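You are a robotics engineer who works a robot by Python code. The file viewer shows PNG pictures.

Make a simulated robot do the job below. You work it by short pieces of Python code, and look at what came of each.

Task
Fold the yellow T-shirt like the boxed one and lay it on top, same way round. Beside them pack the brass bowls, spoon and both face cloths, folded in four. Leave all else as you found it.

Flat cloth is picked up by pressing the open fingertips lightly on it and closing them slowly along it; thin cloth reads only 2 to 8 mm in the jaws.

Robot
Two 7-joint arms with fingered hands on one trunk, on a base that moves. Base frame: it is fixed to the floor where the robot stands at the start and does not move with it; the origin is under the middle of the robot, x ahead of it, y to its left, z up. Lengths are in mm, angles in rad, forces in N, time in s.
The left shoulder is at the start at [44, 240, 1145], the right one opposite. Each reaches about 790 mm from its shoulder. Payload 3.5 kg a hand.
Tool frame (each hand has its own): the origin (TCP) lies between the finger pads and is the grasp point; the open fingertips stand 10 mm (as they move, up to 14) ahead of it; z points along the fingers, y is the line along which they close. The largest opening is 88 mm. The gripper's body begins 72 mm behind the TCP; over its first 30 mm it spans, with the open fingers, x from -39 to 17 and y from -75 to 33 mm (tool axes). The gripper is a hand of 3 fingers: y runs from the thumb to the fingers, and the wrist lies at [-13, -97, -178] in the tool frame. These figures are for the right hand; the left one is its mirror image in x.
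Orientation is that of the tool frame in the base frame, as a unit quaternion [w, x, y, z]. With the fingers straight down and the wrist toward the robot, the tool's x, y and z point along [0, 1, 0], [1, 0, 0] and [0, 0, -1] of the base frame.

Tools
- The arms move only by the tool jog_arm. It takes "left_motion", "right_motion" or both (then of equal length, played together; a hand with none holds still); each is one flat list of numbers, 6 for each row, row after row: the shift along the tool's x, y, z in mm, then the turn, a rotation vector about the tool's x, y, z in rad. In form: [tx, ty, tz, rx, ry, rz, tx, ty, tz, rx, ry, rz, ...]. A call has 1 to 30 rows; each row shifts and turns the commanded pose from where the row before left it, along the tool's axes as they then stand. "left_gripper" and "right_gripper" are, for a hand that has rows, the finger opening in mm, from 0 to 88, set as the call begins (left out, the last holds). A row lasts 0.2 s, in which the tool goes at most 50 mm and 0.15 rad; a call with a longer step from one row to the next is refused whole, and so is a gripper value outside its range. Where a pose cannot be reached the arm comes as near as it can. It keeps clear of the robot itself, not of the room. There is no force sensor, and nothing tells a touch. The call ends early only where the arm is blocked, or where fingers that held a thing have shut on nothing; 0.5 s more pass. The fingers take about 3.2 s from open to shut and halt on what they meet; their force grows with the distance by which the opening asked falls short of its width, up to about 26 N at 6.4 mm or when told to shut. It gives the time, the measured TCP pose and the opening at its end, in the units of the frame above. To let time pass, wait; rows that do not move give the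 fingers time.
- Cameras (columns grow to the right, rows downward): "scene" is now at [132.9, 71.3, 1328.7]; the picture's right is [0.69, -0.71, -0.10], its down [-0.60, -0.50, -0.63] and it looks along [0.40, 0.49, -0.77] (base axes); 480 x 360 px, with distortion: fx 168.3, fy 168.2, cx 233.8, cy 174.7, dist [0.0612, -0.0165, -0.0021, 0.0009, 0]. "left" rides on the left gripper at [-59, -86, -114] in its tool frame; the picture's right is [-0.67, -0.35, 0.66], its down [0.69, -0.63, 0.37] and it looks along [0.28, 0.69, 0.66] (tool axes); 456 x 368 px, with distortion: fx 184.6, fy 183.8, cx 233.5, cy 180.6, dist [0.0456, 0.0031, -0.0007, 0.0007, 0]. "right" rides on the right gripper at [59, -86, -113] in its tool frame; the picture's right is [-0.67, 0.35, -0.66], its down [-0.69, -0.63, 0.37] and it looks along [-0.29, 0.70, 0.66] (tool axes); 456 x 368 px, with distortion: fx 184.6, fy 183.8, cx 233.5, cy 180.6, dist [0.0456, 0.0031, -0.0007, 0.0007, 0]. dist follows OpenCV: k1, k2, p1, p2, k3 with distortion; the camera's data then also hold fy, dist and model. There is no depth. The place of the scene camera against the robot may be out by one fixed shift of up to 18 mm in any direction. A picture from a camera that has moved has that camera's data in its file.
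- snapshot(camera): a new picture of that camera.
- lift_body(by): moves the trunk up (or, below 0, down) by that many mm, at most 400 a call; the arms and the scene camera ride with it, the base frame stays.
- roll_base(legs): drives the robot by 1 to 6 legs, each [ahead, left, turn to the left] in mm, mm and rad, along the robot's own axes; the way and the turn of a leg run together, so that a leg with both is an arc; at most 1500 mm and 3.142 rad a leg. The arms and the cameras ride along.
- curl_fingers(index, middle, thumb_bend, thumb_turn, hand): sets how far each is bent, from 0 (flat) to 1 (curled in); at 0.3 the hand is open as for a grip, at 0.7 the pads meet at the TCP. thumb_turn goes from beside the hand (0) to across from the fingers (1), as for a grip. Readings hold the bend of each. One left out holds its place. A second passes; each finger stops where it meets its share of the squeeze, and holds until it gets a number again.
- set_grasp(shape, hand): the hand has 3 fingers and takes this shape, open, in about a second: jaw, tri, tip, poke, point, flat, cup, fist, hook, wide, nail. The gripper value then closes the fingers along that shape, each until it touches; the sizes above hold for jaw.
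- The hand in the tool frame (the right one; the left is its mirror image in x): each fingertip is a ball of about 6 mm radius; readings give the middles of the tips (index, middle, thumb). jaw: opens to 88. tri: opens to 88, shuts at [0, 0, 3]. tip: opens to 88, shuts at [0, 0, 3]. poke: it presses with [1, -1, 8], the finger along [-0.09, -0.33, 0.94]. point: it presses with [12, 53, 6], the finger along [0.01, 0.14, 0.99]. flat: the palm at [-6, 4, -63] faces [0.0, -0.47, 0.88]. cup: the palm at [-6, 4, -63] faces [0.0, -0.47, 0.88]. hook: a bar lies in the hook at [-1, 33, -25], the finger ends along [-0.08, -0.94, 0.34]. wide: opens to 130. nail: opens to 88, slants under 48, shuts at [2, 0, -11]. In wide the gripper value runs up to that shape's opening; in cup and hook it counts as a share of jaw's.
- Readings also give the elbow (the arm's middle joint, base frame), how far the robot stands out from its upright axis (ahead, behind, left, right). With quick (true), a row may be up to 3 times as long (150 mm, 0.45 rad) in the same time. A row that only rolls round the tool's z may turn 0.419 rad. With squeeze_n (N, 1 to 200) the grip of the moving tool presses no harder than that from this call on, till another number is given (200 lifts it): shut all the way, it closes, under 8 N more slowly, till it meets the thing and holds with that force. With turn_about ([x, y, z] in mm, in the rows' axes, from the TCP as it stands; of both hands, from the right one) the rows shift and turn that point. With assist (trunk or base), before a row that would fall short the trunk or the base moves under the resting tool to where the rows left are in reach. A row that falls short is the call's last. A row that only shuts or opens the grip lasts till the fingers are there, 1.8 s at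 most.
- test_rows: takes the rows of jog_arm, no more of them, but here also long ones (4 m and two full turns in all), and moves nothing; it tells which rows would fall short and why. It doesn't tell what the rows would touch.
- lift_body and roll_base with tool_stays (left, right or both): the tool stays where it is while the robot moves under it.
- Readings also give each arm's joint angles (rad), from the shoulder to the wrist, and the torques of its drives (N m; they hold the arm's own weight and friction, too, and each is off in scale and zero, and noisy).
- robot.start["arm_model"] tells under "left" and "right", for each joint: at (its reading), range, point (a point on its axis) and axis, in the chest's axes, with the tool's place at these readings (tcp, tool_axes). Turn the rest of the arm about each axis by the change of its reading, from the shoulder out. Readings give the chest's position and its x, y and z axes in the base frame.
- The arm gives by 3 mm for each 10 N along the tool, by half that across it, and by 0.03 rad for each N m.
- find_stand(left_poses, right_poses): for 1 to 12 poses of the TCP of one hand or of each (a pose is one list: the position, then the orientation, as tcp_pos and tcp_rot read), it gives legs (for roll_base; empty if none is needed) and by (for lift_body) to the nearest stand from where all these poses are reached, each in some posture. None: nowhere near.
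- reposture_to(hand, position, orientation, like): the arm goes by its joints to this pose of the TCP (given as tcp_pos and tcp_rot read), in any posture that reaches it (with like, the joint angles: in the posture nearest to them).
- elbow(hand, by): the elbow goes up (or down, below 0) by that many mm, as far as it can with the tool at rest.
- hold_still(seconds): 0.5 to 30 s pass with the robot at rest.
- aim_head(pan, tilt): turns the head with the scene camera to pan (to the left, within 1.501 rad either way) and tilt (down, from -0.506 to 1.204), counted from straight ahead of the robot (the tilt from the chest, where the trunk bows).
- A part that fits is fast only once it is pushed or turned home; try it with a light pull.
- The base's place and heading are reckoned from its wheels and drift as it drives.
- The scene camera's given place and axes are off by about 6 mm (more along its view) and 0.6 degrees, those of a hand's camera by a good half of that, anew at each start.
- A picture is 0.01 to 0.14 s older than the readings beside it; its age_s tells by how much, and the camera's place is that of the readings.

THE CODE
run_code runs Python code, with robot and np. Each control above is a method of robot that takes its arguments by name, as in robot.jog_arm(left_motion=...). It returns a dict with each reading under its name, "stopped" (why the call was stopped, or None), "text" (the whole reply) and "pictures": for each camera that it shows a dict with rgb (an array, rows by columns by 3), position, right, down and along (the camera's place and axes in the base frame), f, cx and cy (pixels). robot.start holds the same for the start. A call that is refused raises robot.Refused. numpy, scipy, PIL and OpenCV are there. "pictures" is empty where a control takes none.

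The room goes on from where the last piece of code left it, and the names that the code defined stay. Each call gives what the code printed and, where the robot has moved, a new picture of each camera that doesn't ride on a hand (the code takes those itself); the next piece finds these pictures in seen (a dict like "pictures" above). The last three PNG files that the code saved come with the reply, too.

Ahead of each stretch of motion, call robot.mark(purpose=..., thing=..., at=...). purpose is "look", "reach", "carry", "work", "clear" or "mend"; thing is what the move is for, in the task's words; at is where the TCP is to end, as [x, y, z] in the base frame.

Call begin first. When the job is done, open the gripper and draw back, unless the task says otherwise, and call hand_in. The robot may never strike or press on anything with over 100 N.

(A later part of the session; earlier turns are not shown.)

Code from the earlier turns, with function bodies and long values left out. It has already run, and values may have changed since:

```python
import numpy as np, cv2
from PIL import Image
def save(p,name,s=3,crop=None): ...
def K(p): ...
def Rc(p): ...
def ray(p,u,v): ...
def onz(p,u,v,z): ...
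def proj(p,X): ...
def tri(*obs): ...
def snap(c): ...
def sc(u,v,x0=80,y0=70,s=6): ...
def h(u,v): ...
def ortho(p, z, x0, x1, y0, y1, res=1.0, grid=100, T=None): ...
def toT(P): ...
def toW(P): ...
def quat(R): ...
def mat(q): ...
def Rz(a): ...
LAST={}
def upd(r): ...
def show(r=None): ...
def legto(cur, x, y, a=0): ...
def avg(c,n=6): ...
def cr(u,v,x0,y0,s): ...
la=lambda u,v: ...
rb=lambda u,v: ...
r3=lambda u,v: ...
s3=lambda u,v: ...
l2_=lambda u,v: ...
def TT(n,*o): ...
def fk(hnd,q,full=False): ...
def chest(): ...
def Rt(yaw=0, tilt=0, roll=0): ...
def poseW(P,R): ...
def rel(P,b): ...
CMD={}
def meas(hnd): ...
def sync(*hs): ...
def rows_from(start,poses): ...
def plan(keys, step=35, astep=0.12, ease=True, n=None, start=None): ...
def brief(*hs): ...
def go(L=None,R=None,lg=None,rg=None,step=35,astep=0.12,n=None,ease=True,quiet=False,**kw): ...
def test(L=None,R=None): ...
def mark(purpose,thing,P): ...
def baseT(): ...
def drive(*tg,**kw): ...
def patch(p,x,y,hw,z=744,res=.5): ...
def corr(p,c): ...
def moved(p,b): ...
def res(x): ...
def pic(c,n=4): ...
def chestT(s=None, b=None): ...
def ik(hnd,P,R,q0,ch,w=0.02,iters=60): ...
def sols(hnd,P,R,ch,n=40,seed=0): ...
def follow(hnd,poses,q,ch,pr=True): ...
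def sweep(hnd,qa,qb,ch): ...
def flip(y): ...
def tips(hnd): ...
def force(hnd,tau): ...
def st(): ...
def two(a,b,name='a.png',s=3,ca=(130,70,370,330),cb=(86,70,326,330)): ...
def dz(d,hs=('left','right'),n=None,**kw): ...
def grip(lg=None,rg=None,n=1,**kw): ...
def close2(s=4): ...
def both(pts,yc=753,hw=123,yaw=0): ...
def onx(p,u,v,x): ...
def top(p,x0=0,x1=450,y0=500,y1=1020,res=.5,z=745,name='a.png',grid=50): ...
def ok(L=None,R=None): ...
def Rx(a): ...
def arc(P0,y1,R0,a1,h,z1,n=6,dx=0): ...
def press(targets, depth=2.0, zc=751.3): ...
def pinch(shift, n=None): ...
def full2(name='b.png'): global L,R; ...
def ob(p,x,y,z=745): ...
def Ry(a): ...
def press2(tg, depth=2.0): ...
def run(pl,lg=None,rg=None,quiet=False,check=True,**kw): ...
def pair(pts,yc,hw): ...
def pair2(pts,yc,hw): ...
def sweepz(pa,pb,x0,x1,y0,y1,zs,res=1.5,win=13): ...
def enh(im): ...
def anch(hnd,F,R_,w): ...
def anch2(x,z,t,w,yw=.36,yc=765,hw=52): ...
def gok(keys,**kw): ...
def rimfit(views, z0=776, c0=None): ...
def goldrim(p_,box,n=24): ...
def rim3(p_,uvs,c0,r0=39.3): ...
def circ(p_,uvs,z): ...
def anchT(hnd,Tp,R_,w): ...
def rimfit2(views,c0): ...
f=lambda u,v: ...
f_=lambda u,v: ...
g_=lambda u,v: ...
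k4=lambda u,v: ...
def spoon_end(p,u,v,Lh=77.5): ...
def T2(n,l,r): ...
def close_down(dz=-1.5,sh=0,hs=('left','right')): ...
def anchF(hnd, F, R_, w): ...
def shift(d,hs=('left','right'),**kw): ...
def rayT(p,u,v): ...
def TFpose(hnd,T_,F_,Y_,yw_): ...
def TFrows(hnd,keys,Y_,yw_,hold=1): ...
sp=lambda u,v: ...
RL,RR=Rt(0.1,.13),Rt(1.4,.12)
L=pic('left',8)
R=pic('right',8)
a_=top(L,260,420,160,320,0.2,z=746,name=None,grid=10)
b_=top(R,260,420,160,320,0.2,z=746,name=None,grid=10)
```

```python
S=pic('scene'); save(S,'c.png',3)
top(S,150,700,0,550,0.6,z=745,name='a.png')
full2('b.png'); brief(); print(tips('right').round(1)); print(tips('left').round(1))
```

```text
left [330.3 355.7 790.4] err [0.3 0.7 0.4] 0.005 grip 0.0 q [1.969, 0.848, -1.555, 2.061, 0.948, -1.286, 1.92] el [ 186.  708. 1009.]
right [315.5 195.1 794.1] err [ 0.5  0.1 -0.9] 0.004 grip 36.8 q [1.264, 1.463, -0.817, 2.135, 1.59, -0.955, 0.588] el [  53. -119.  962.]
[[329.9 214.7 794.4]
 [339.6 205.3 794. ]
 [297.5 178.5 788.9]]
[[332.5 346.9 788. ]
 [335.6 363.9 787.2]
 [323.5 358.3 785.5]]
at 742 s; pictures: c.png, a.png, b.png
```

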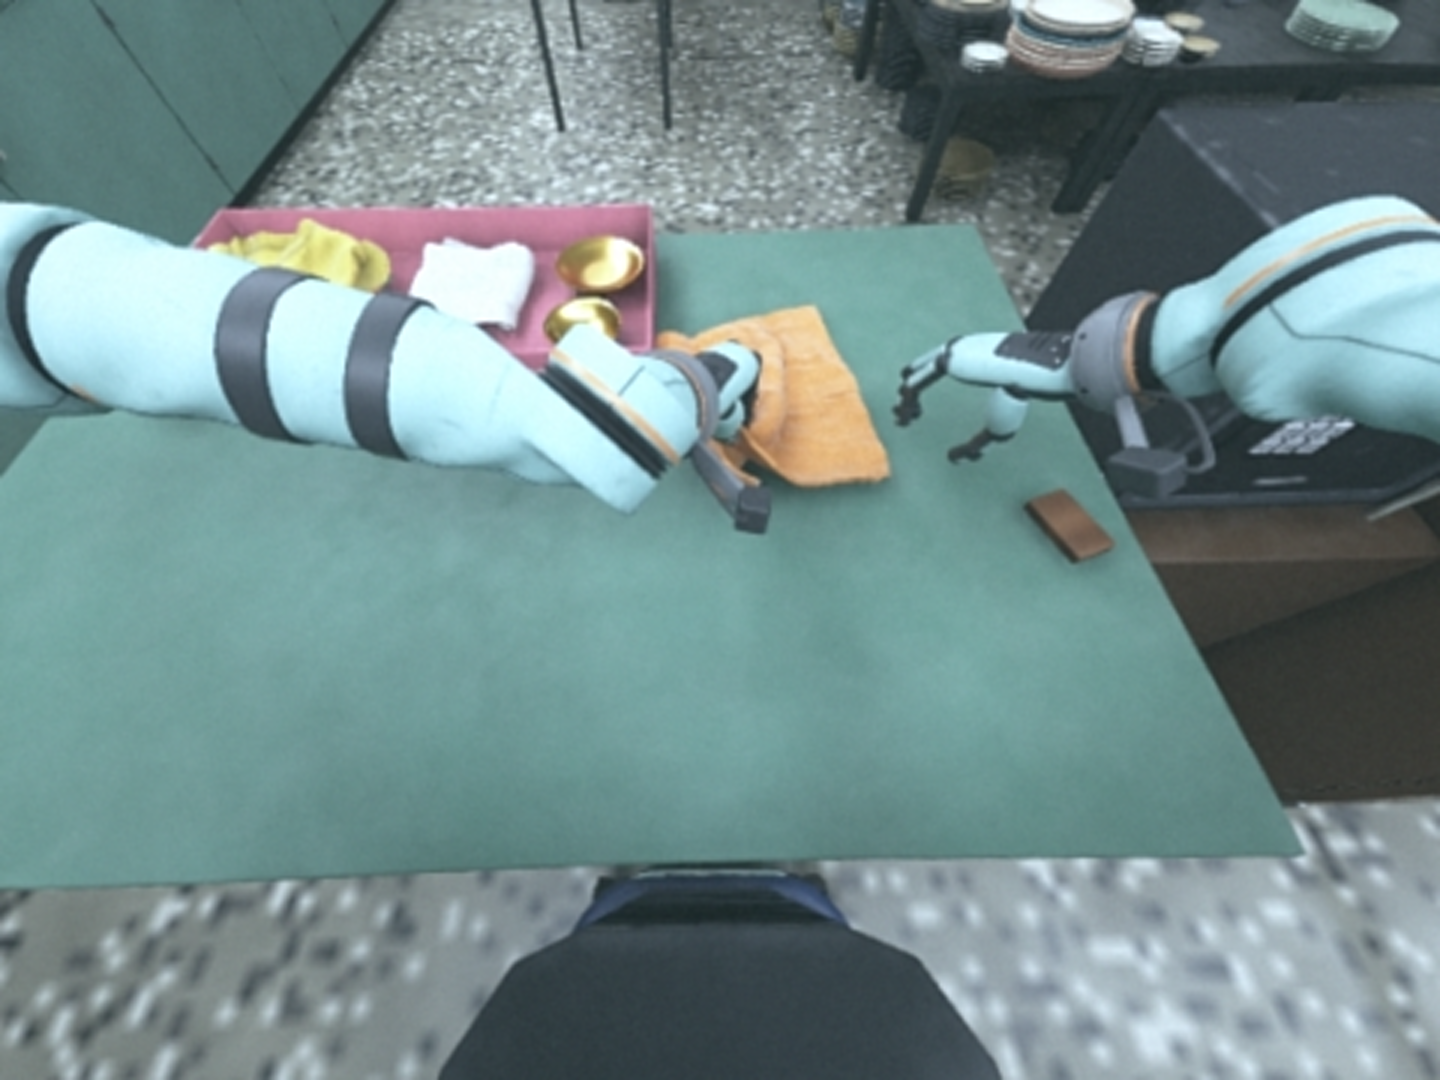

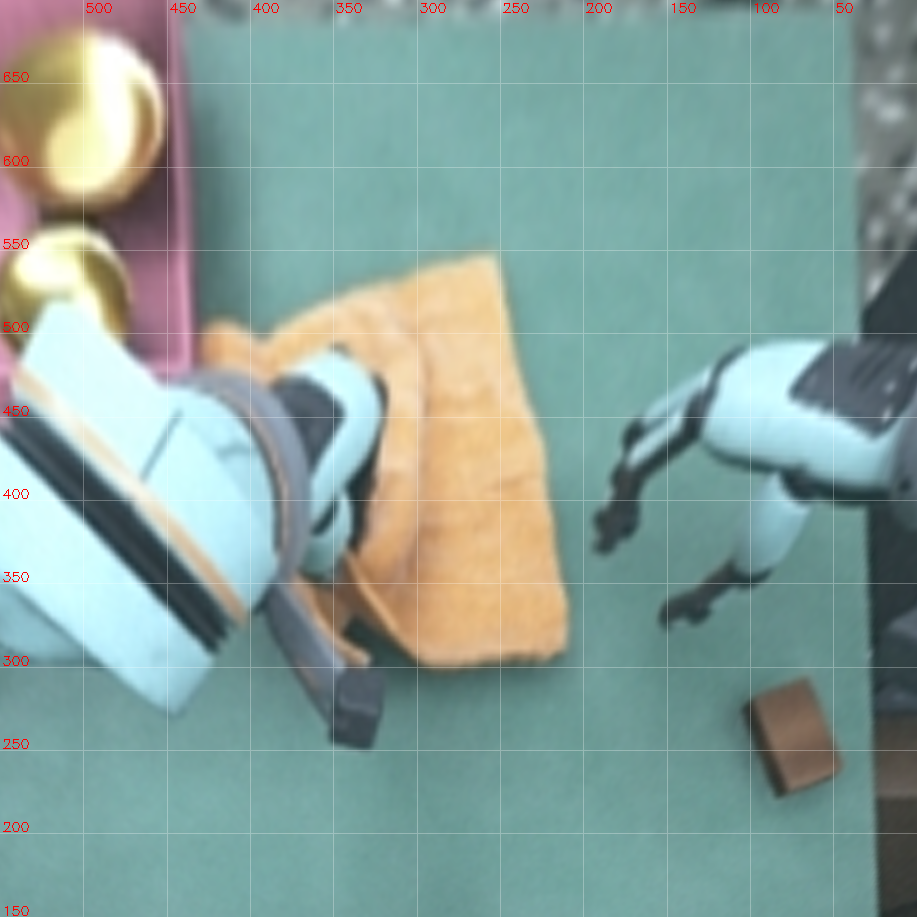

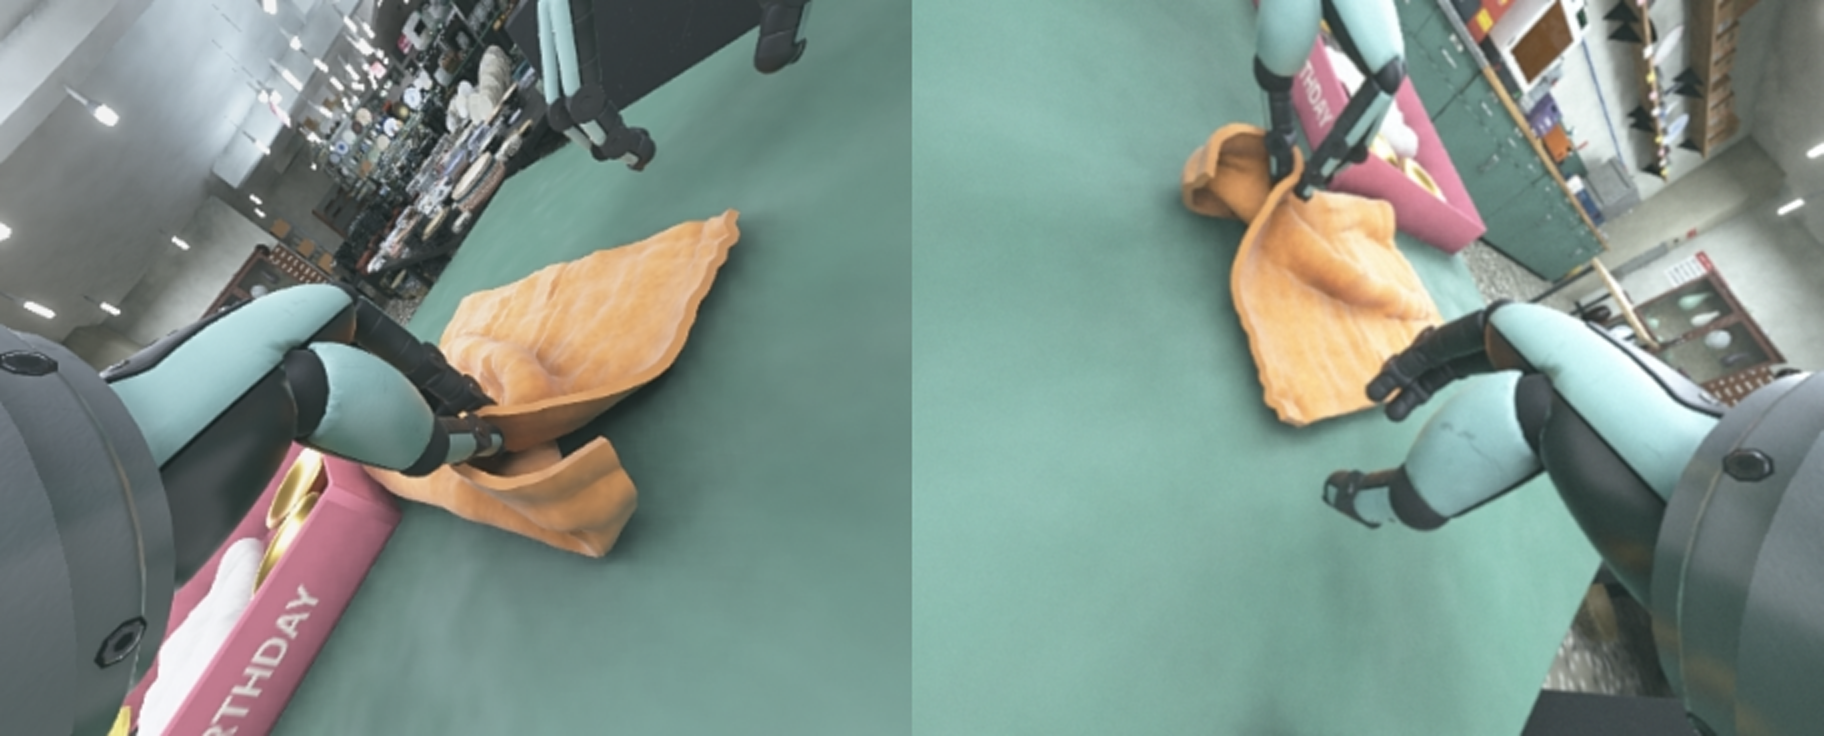

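```python
Rb=Rt(0.4,0.13)
mark('reach','orange face cloth',(314,238,748))
go(None,[((314,228,778),Rt(0.5,0.13)),((314,238,760),Rb)],rg=42,step=20,quiet=True)
full2('b.png'); brief('right'); print(tips('right').round(1))
```

```text
right [314.3 238.3 759.2] err [ 0.3  0.3 -0.8] 0.002 grip 41.2 q [1.302, 1.236, -0.92, 2.238, 1.166, -1.342, 1.391] el [ 95. -85. 920.]
[[337.5 254.5 759.4]
 [343.4 240.8 759.7]
 [289.4 226.8 753.6]]
at 744 s; pictures: scene, b.png
```

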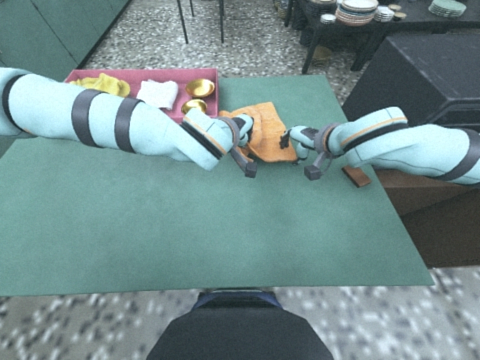

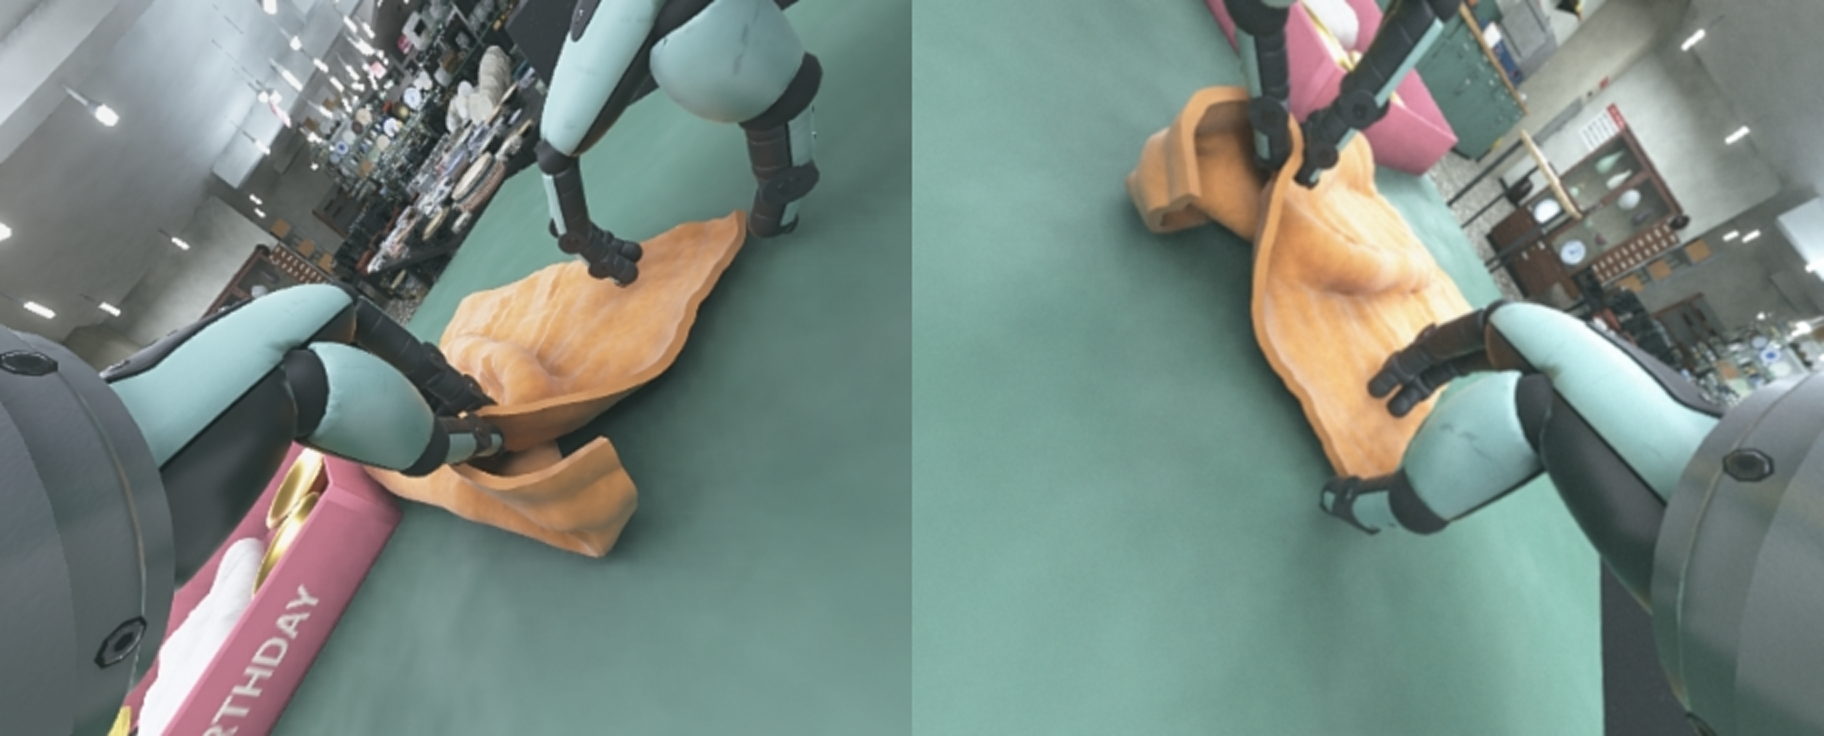

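```python
Rb=Rt(0.35,0.13)
press2({'right':(314,241,Rb)},2.5); st()
close_down(dz=-2,sh=-17,hs=('right',)); st()
full2('b.png')
```

```text
left [329.8 355.3 790.3] err [-0.2  0.3  0.3] g 0.0 tipz [787.9 787.1 785.4] tau [13.18, 3.33, 5.83, -0.14, -0.43, -0.13] bend [0.67, 0.71, 0.7, 1.0]
right [313.9 240.5 753.3] err [ 0.3 -0.2  1.5] g 41.2 tipz [753.4 753.6 748.6] tau [7.31, 5.04, 2.6, 0.89, 0.11, 0.0] bend [0.51, 0.51, 0.5, 1.0]
left [330.  355.5 790.2] err [-0.   0.5  0.2] g 0.0 tipz [787.8 787.  785.3] tau [13.86, 4.06, 5.95, 0.25, -0.38, -0.22] bend [0.67, 0.71, 0.7, 1.0]
right [298.6 235.6 751.9] err [0.7 0.7 2.1] g 0.0 tipz [749.2 749.4 748. ] tau [5.16, 6.31, 1.8, 1.06, 0.33, -0.11] bend [0.7, 0.71, 0.68, 1.0]
at 747 s; pictures: scene, b.png
```

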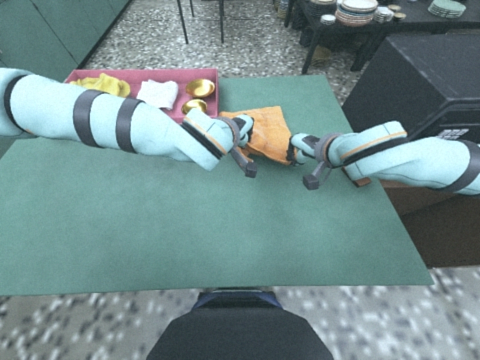

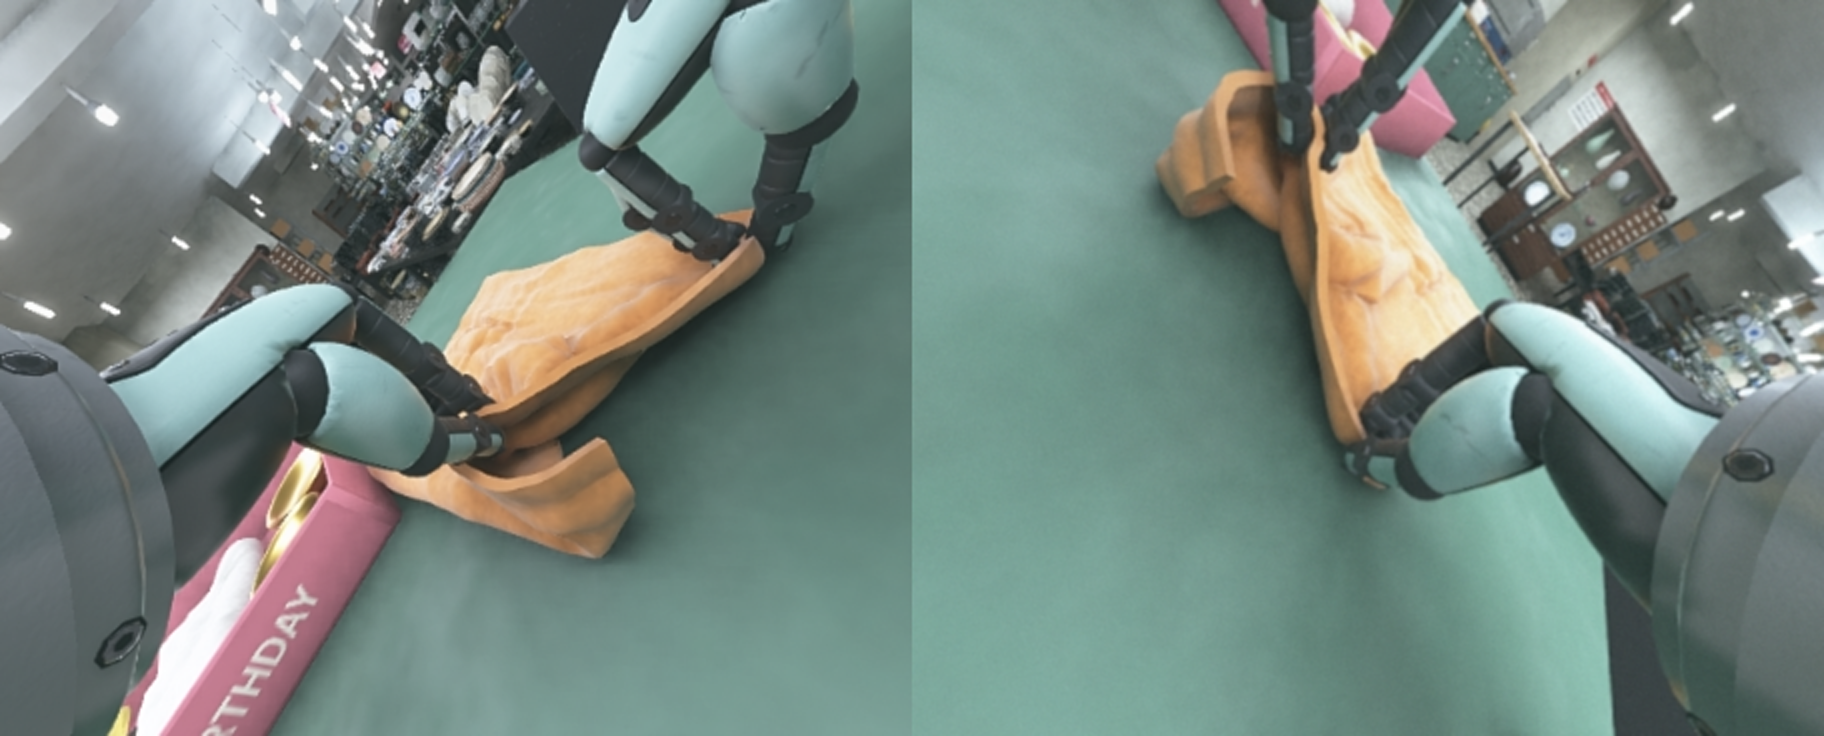

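```python
mark('carry','orange face cloth',(290,240,830))
go([((322,355,800),Rt(-0.45,0.3)),((295,358,830),Rt(-0.35,0.25))],[((298,238,785),Rt(0.35,0.15)),((290,240,830),Rt(0.35,0.25))],step=18,quiet=True)
brief(); full2('b.png')
```

```text
left [294.6 358.8 829.6] err [-0.4  0.8 -0.4] 0.004 grip 0.0 q [2.121, 0.85, -1.541, 2.166, 1.215, -1.497, 2.094] el [ 181.  697. 1051.]
right [290.1 240.  829. ] err [ 0.1  0.  -1. ] 0.005 grip 0.0 q [1.382, 1.33, -0.829, 2.417, 1.237, -1.477, 1.585] el [ 88. -95. 953.]
at 749 s; pictures: scene, b.png
```

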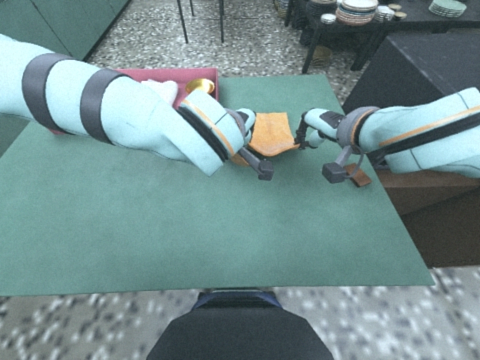

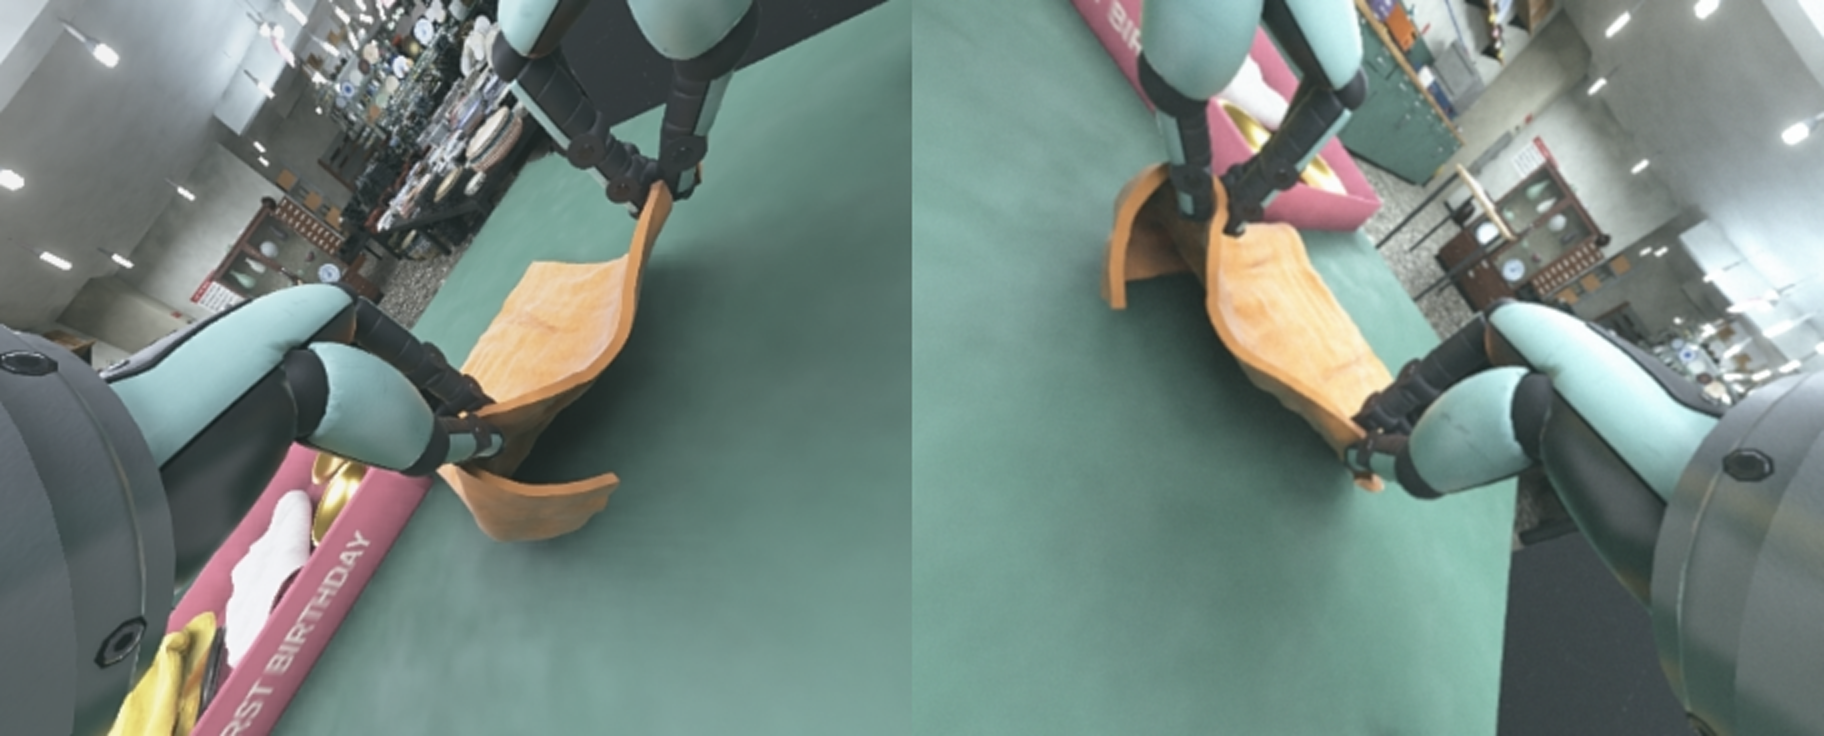

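```python
S=pic('scene'); save(S,'c.png',5,crop=(180,60,360,200))
print([ (j['range']) for j in robot.start['arm_model']['left']['joints']] if 'joints' in robot.start['arm_model']['left'] else robot.start['arm_model']['left'])
for n in ('Y','yw'): print(n, globals().get(n))
a=top(R,200,600,150,550,0.6,z=745,name=None); b=top(L,200,600,150,550,0.6,z=745,name=None)
Image.fromarray(np.hstack([b,a])).save('a.png')
```

```text
{'at': [-0.45169, 1.2713, 0.60772, 2.28813, 1.53118, -1.33518, 0.83008], 'range': [[-1.15192, 2.96706], [-0.40143, 2.56563], [-2.56563, 2.56563], [0.03491, 2.51327], [-2.86234, 2.86234], [-2.86234, 2.86234], [-3.00197, 3.00197]], 'point': [[37.2, 170.8, 1.2], [28.4, 237.6, 3.3], [6.2, 322.4, -18.4], [-18.4, 528.7, -64.3], [74.1, 518.0, -41.0], [243.8, 440.3, 13.2], [282.9, 440.4, -25.4]], 'axis': [[0.0009, -0.9548, -0.2973], [0.9006, 0.13, -0.4147], [0.246, -0.9391, 0.2398], [0.2201, -0.1868, -0.9574], [-0.873, 0.4001, -0.2787], [-0.8057, -0.5826, -0.1073], [-0.7123, -0.0027, 0.7018]], 'slides': [False, False, False, False, False, False, False], 'tcp': [365.6, 428.2, -148.6], 'tool_axes': [[0.0015, 1.0, 0.0053], [0.9892, -0.0023, 0.1465], [0.1465, 0.005, -0.9892]]}
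Y 390
yw -0.2
at 749 s; pictures: c.png, a.png
```

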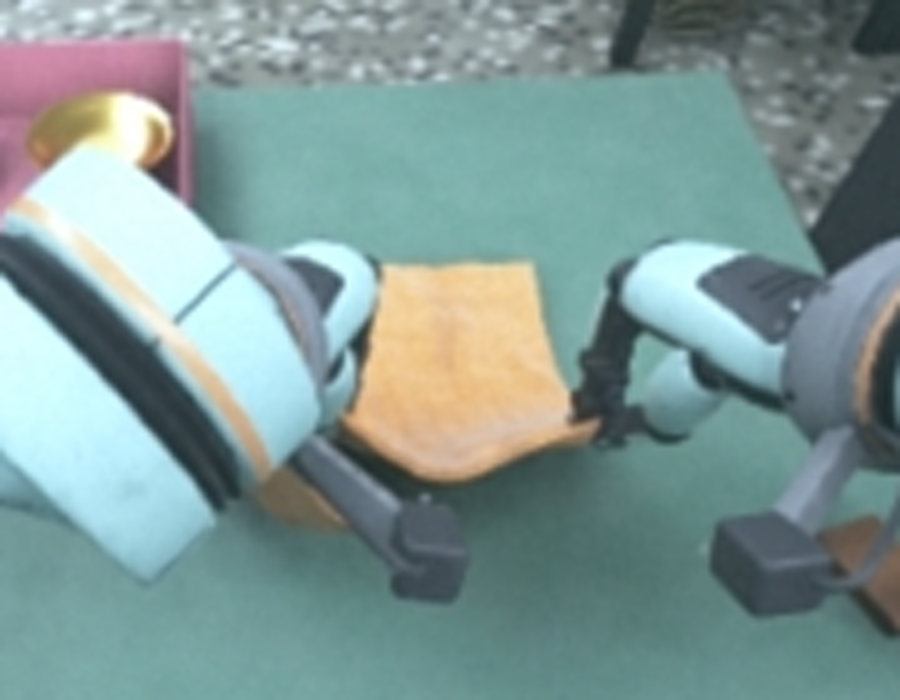

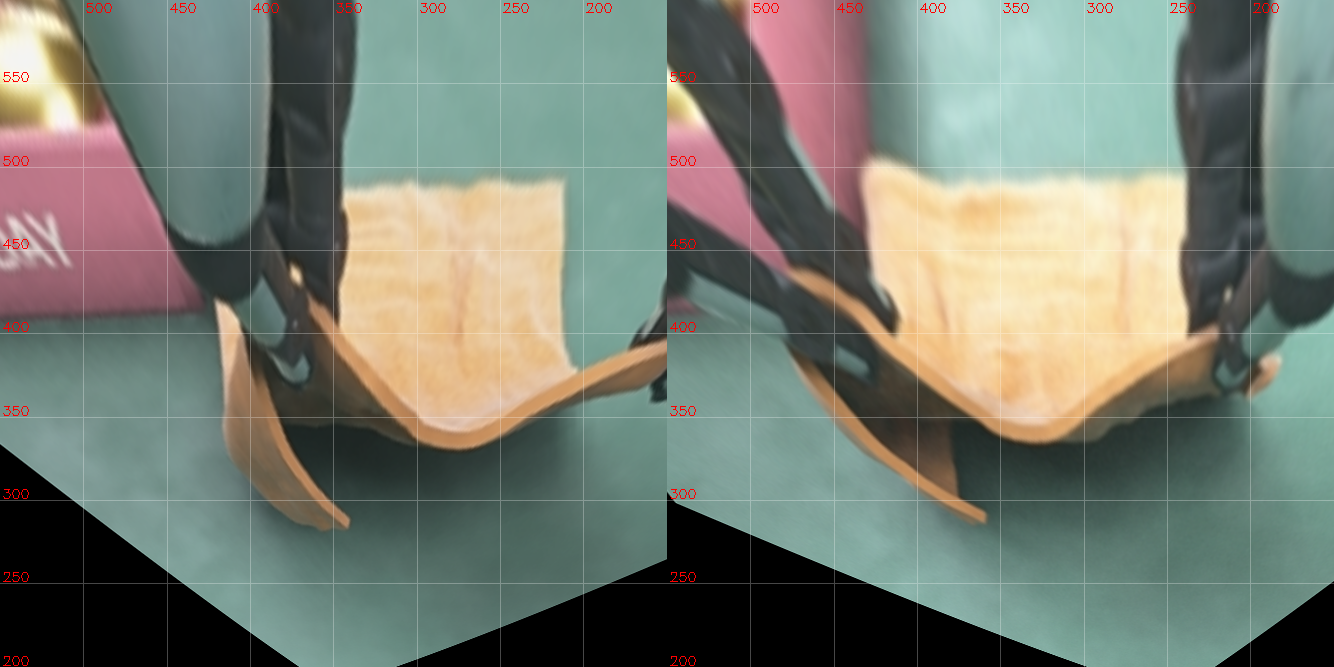

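```python
Lk=[((305,366,920),Rt(-0.35,0.4)),((320,372,1015),Rt(-0.35,0.55))]
Rk=[((305,240,920),Rt(0.35,0.4)),((320,242,1015),Rt(0.35,0.55))]
pl=plan({'left':Lk,'right':Rk},step=28)
print(ok(pl['left'],pl['right']))
ch=chestT()
ql=follow('left',[CMD['left']]+Lk,np.array(LAST['left_joint angles']),ch)
qr=follow('right',[CMD['right']]+Rk,np.array(LAST['right_joint angles']),ch)
# after the drive
ch2=(ch[0]+np.array([-188,0,0]),ch[1])
d=np.array([-188,0,0])
for hnd,q,s,Yh in (('left',ql,-1,372),('right',qr,1,242)):
    follow(hnd,[((132,Yh,1015),Rt(s*.35,.55)),((75,Yh,990),Rt(s*.35,.45)),((110,Yh,900),Rt(s*.35,.3)),((190,Yh,820),Rt(s*.35,.1)),((280,Yh,760),Rt(s*.35,-.1))],q,ch2)
```

```text
True
  left [295. 358. 830.] [ 2.11  0.85 -1.54  2.16  1.2  -1.49  2.09] 0.0 0.0 [ 184.  695. 1049.]
  left [305 366 920] [ 2.24  0.96 -1.46  2.2   1.26 -1.51  2.05] 0.0 0.0 [ 163.  716. 1089.]
  left [ 320  372 1015] [ 2.35  1.04 -1.37  2.14  1.31 -1.48  1.94] 0.0 0.0 [ 141.  731. 1120.]
  right [290. 240. 830.] [ 1.39  1.32 -0.84  2.41  1.23 -1.49  1.59] 0.0 0.0 [ 93. -96. 949.]
  right [305 240 920] [ 1.52  1.38 -0.73  2.39  1.34 -1.48  1.56] 0.0 0.0 [ 90. -98. 985.]
  right [ 320  242 1015] [ 1.68  1.38 -0.65  2.29  1.43 -1.49  1.5 ] 0.0 0.0 [  94.  -91. 1015.]
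  left [ 132  372 1015] [ 2.35  1.04 -1.37  2.14  1.31 -1.48  1.94] 0.0 0.0 [ -47.  731. 1120.]
  left [ 75 372 990] [ 2.42  1.04 -1.39  2.29  1.48 -1.59  2.09] 0.0 0.0 [ -54.  726. 1136.]
  left [110 372 900] [ 2.23  0.96 -1.47  2.19  1.34 -1.48  2.  ] 0.0 0.0 [ -24.  717. 1086.]
  left [190 372 820] [ 2.06  0.83 -1.52  1.78  1.37 -1.25  1.61] 0.0 0.0 [   0.  693. 1035.]
  left [280 372 760] [ 1.96  0.55 -1.49  1.08  1.68 -1.15  1.02] 0.0 0.0 [ 18. 621. 984.]
  right [ 132  242 1015] [ 1.68  1.38 -0.65  2.29  1.43 -1.49  1.5 ] 0.0 0.0 [ -94.  -91. 1015.]
  right [ 75 242 990] [ 1.72  1.46 -0.65  2.46  1.6  -1.6   1.66] 0.3 0.001 [-111. -101. 1029.]
  right [110 242 900] [ 1.55  1.35 -0.78  2.37  1.42 -1.53  1.57] 0.0 0.0 [-91. -93. 985.]
  right [190 242 820] [ 1.51  1.14 -0.9   1.97  1.41 -1.44  1.27] 0.0 0.0 [-54. -55. 942.]
  right [280 242 760] [ 1.59  0.85 -0.97  1.34  1.53 -1.41  0.88] 0.0 0.0 [ -9.  19. 920.]
at 749 s; pictures: scene
```

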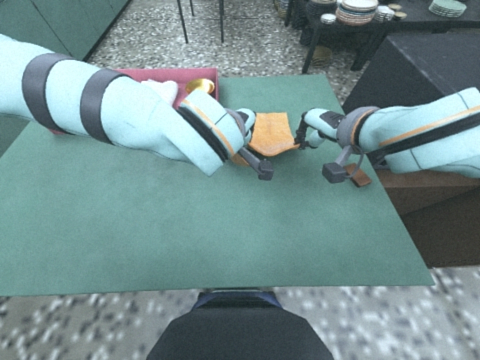

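```python
Lk=[((312,364,920),Rt(-0.35,0.3)),((335,370,1015),Rt(-0.35,0.4))]
Rk=[((312,240,920),Rt(0.35,0.3)),((335,242,1015),Rt(0.35,0.4))]
mark('carry','orange face cloth',(335,370,1015))
go(Lk,Rk,step=24,quiet=True); brief(); full2('b.png')
S=pic('scene'); save(S,'c.png',3)
```

```text
left [ 335.8  371.1 1015. ] err [0.8 1.1 0. ] 0.003 grip 0.0 q [2.37, 0.997, -1.361, 1.977, 1.51, -1.442, 1.752] el [ 140.  721. 1126.]
right [ 335.9  242.3 1014.2] err [ 0.9  0.3 -0.8] 0.004 grip 0.0 q [1.775, 1.328, -0.695, 2.143, 1.625, -1.576, 1.41] el [ 105.  -73. 1027.]
at 755 s; pictures: scene, b.png, c.png
```

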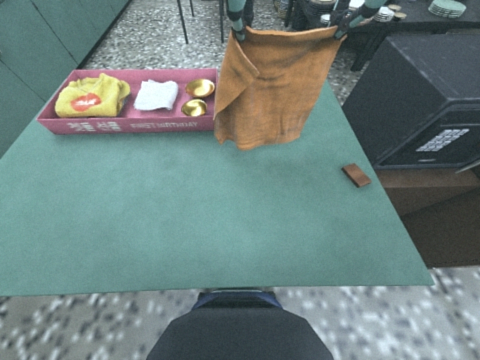

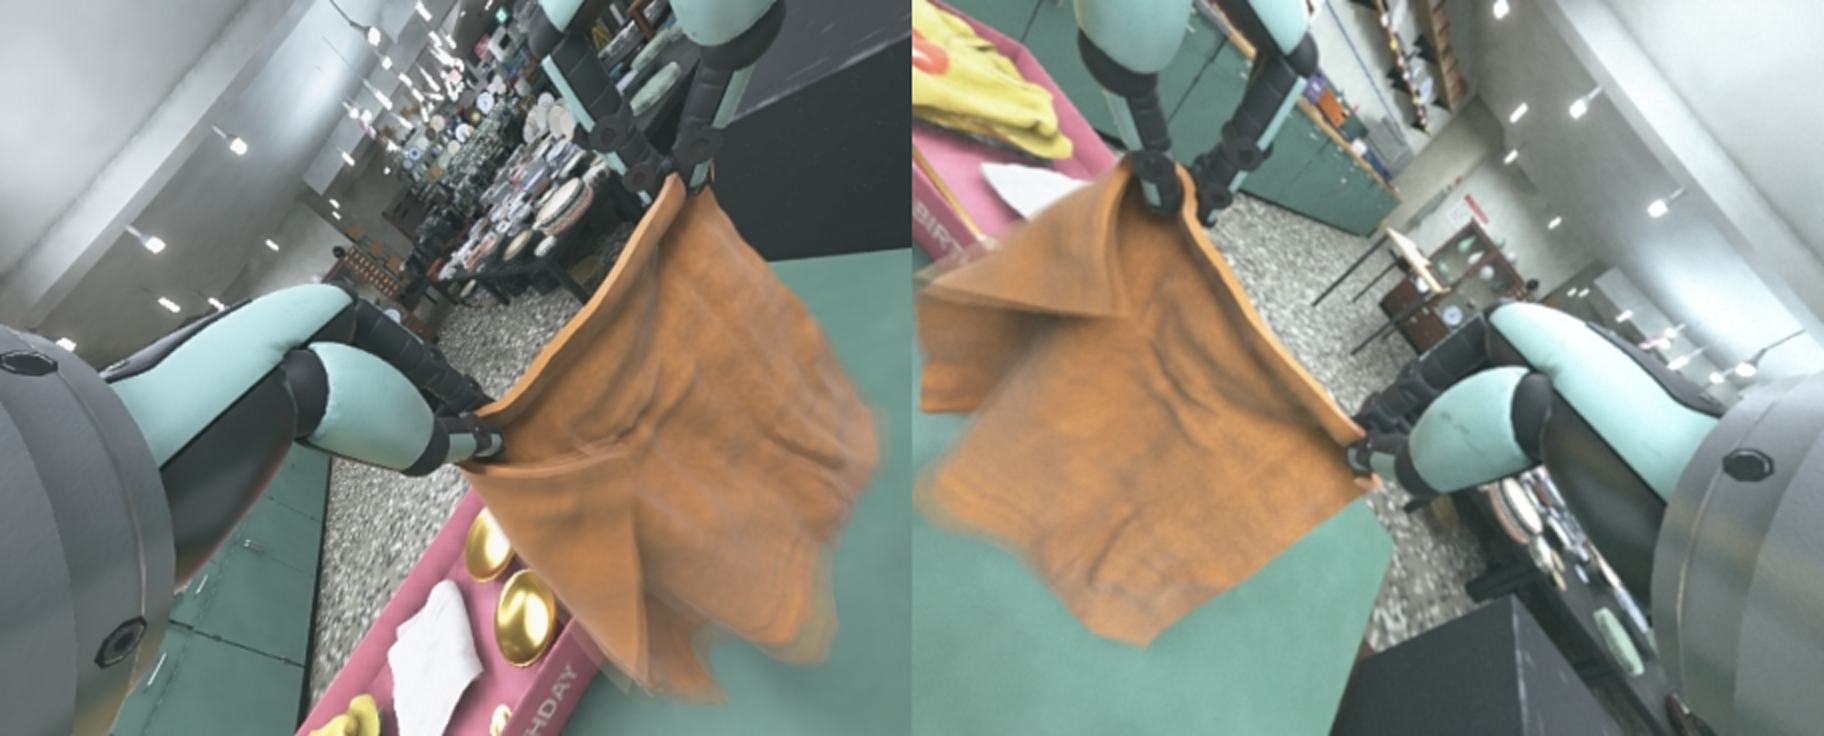

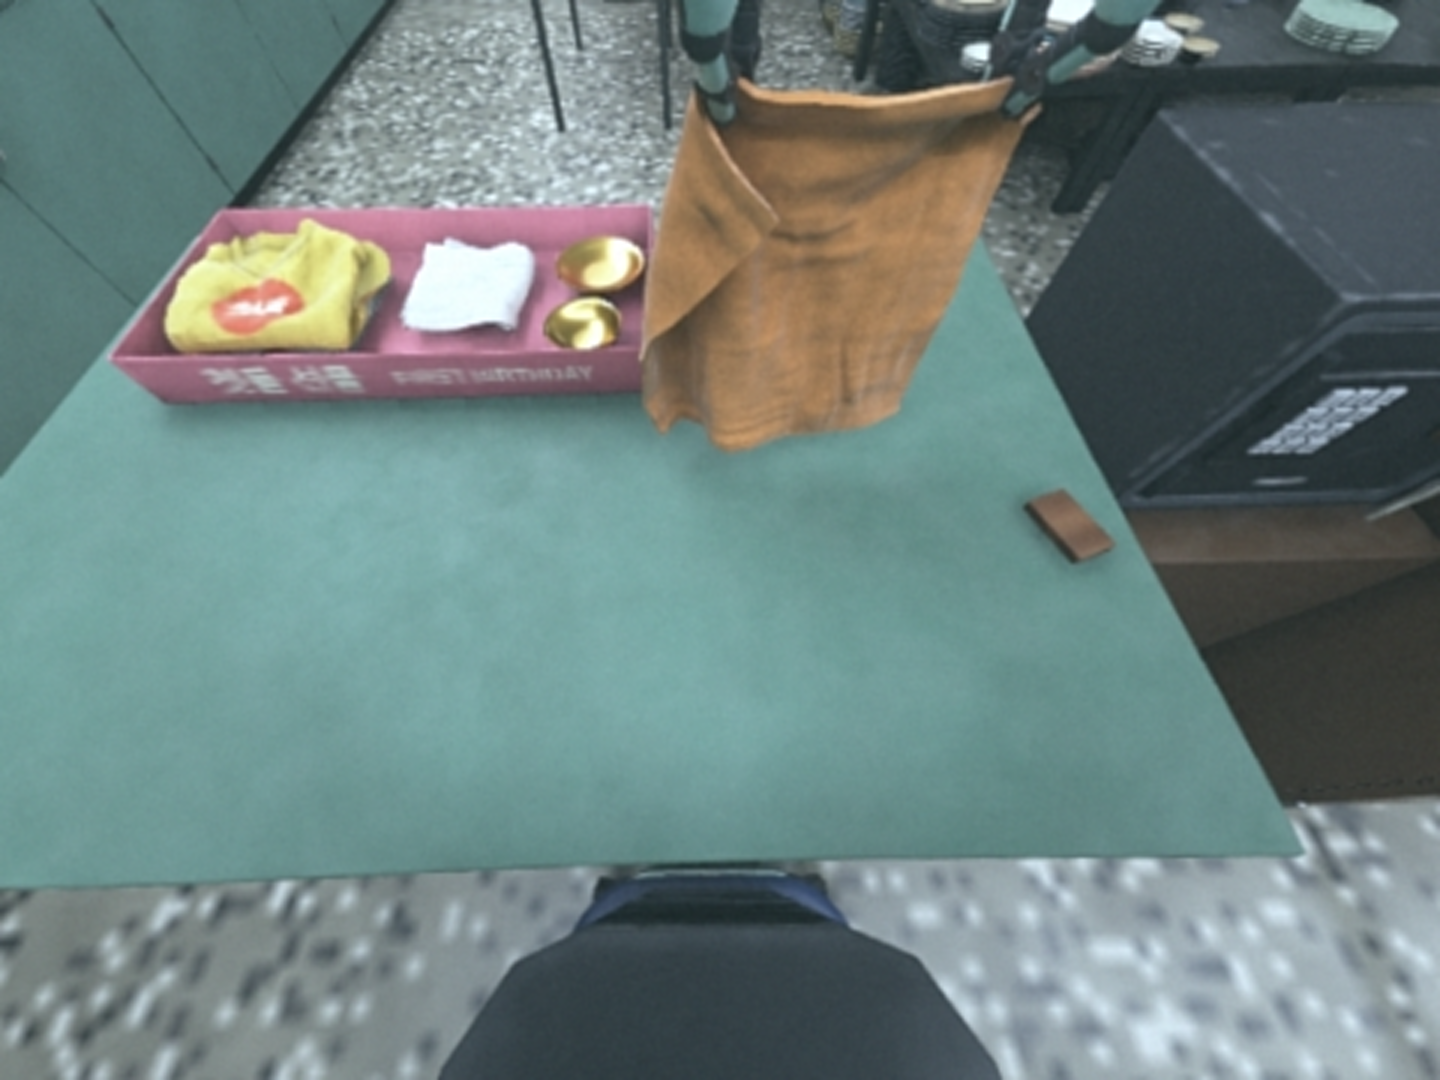

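```python
mark('carry','orange face cloth',(147,347,1015))
drive((-432,355,0)); brief()
S=pic('scene'); save(S,'c.png',3); full2('b.png')
```

```text
base [-436.645  354.208   -0.003] None
left [ 145.9  342.5 1014.5] err [0. 0. 0.] 0.0 grip 0.0 q [2.37, 0.995, -1.361, 1.976, 1.51, -1.442, 1.754] el [ -46.  694. 1126.]
right [ 144.7  214.1 1013.5] err [0. 0. 0.] 0.0 grip 0.0 q [1.773, 1.328, -0.695, 2.143, 1.623, -1.576, 1.41] el [ -89.  -99. 1026.]
at 762 s; pictures: scene, c.png, b.png
```

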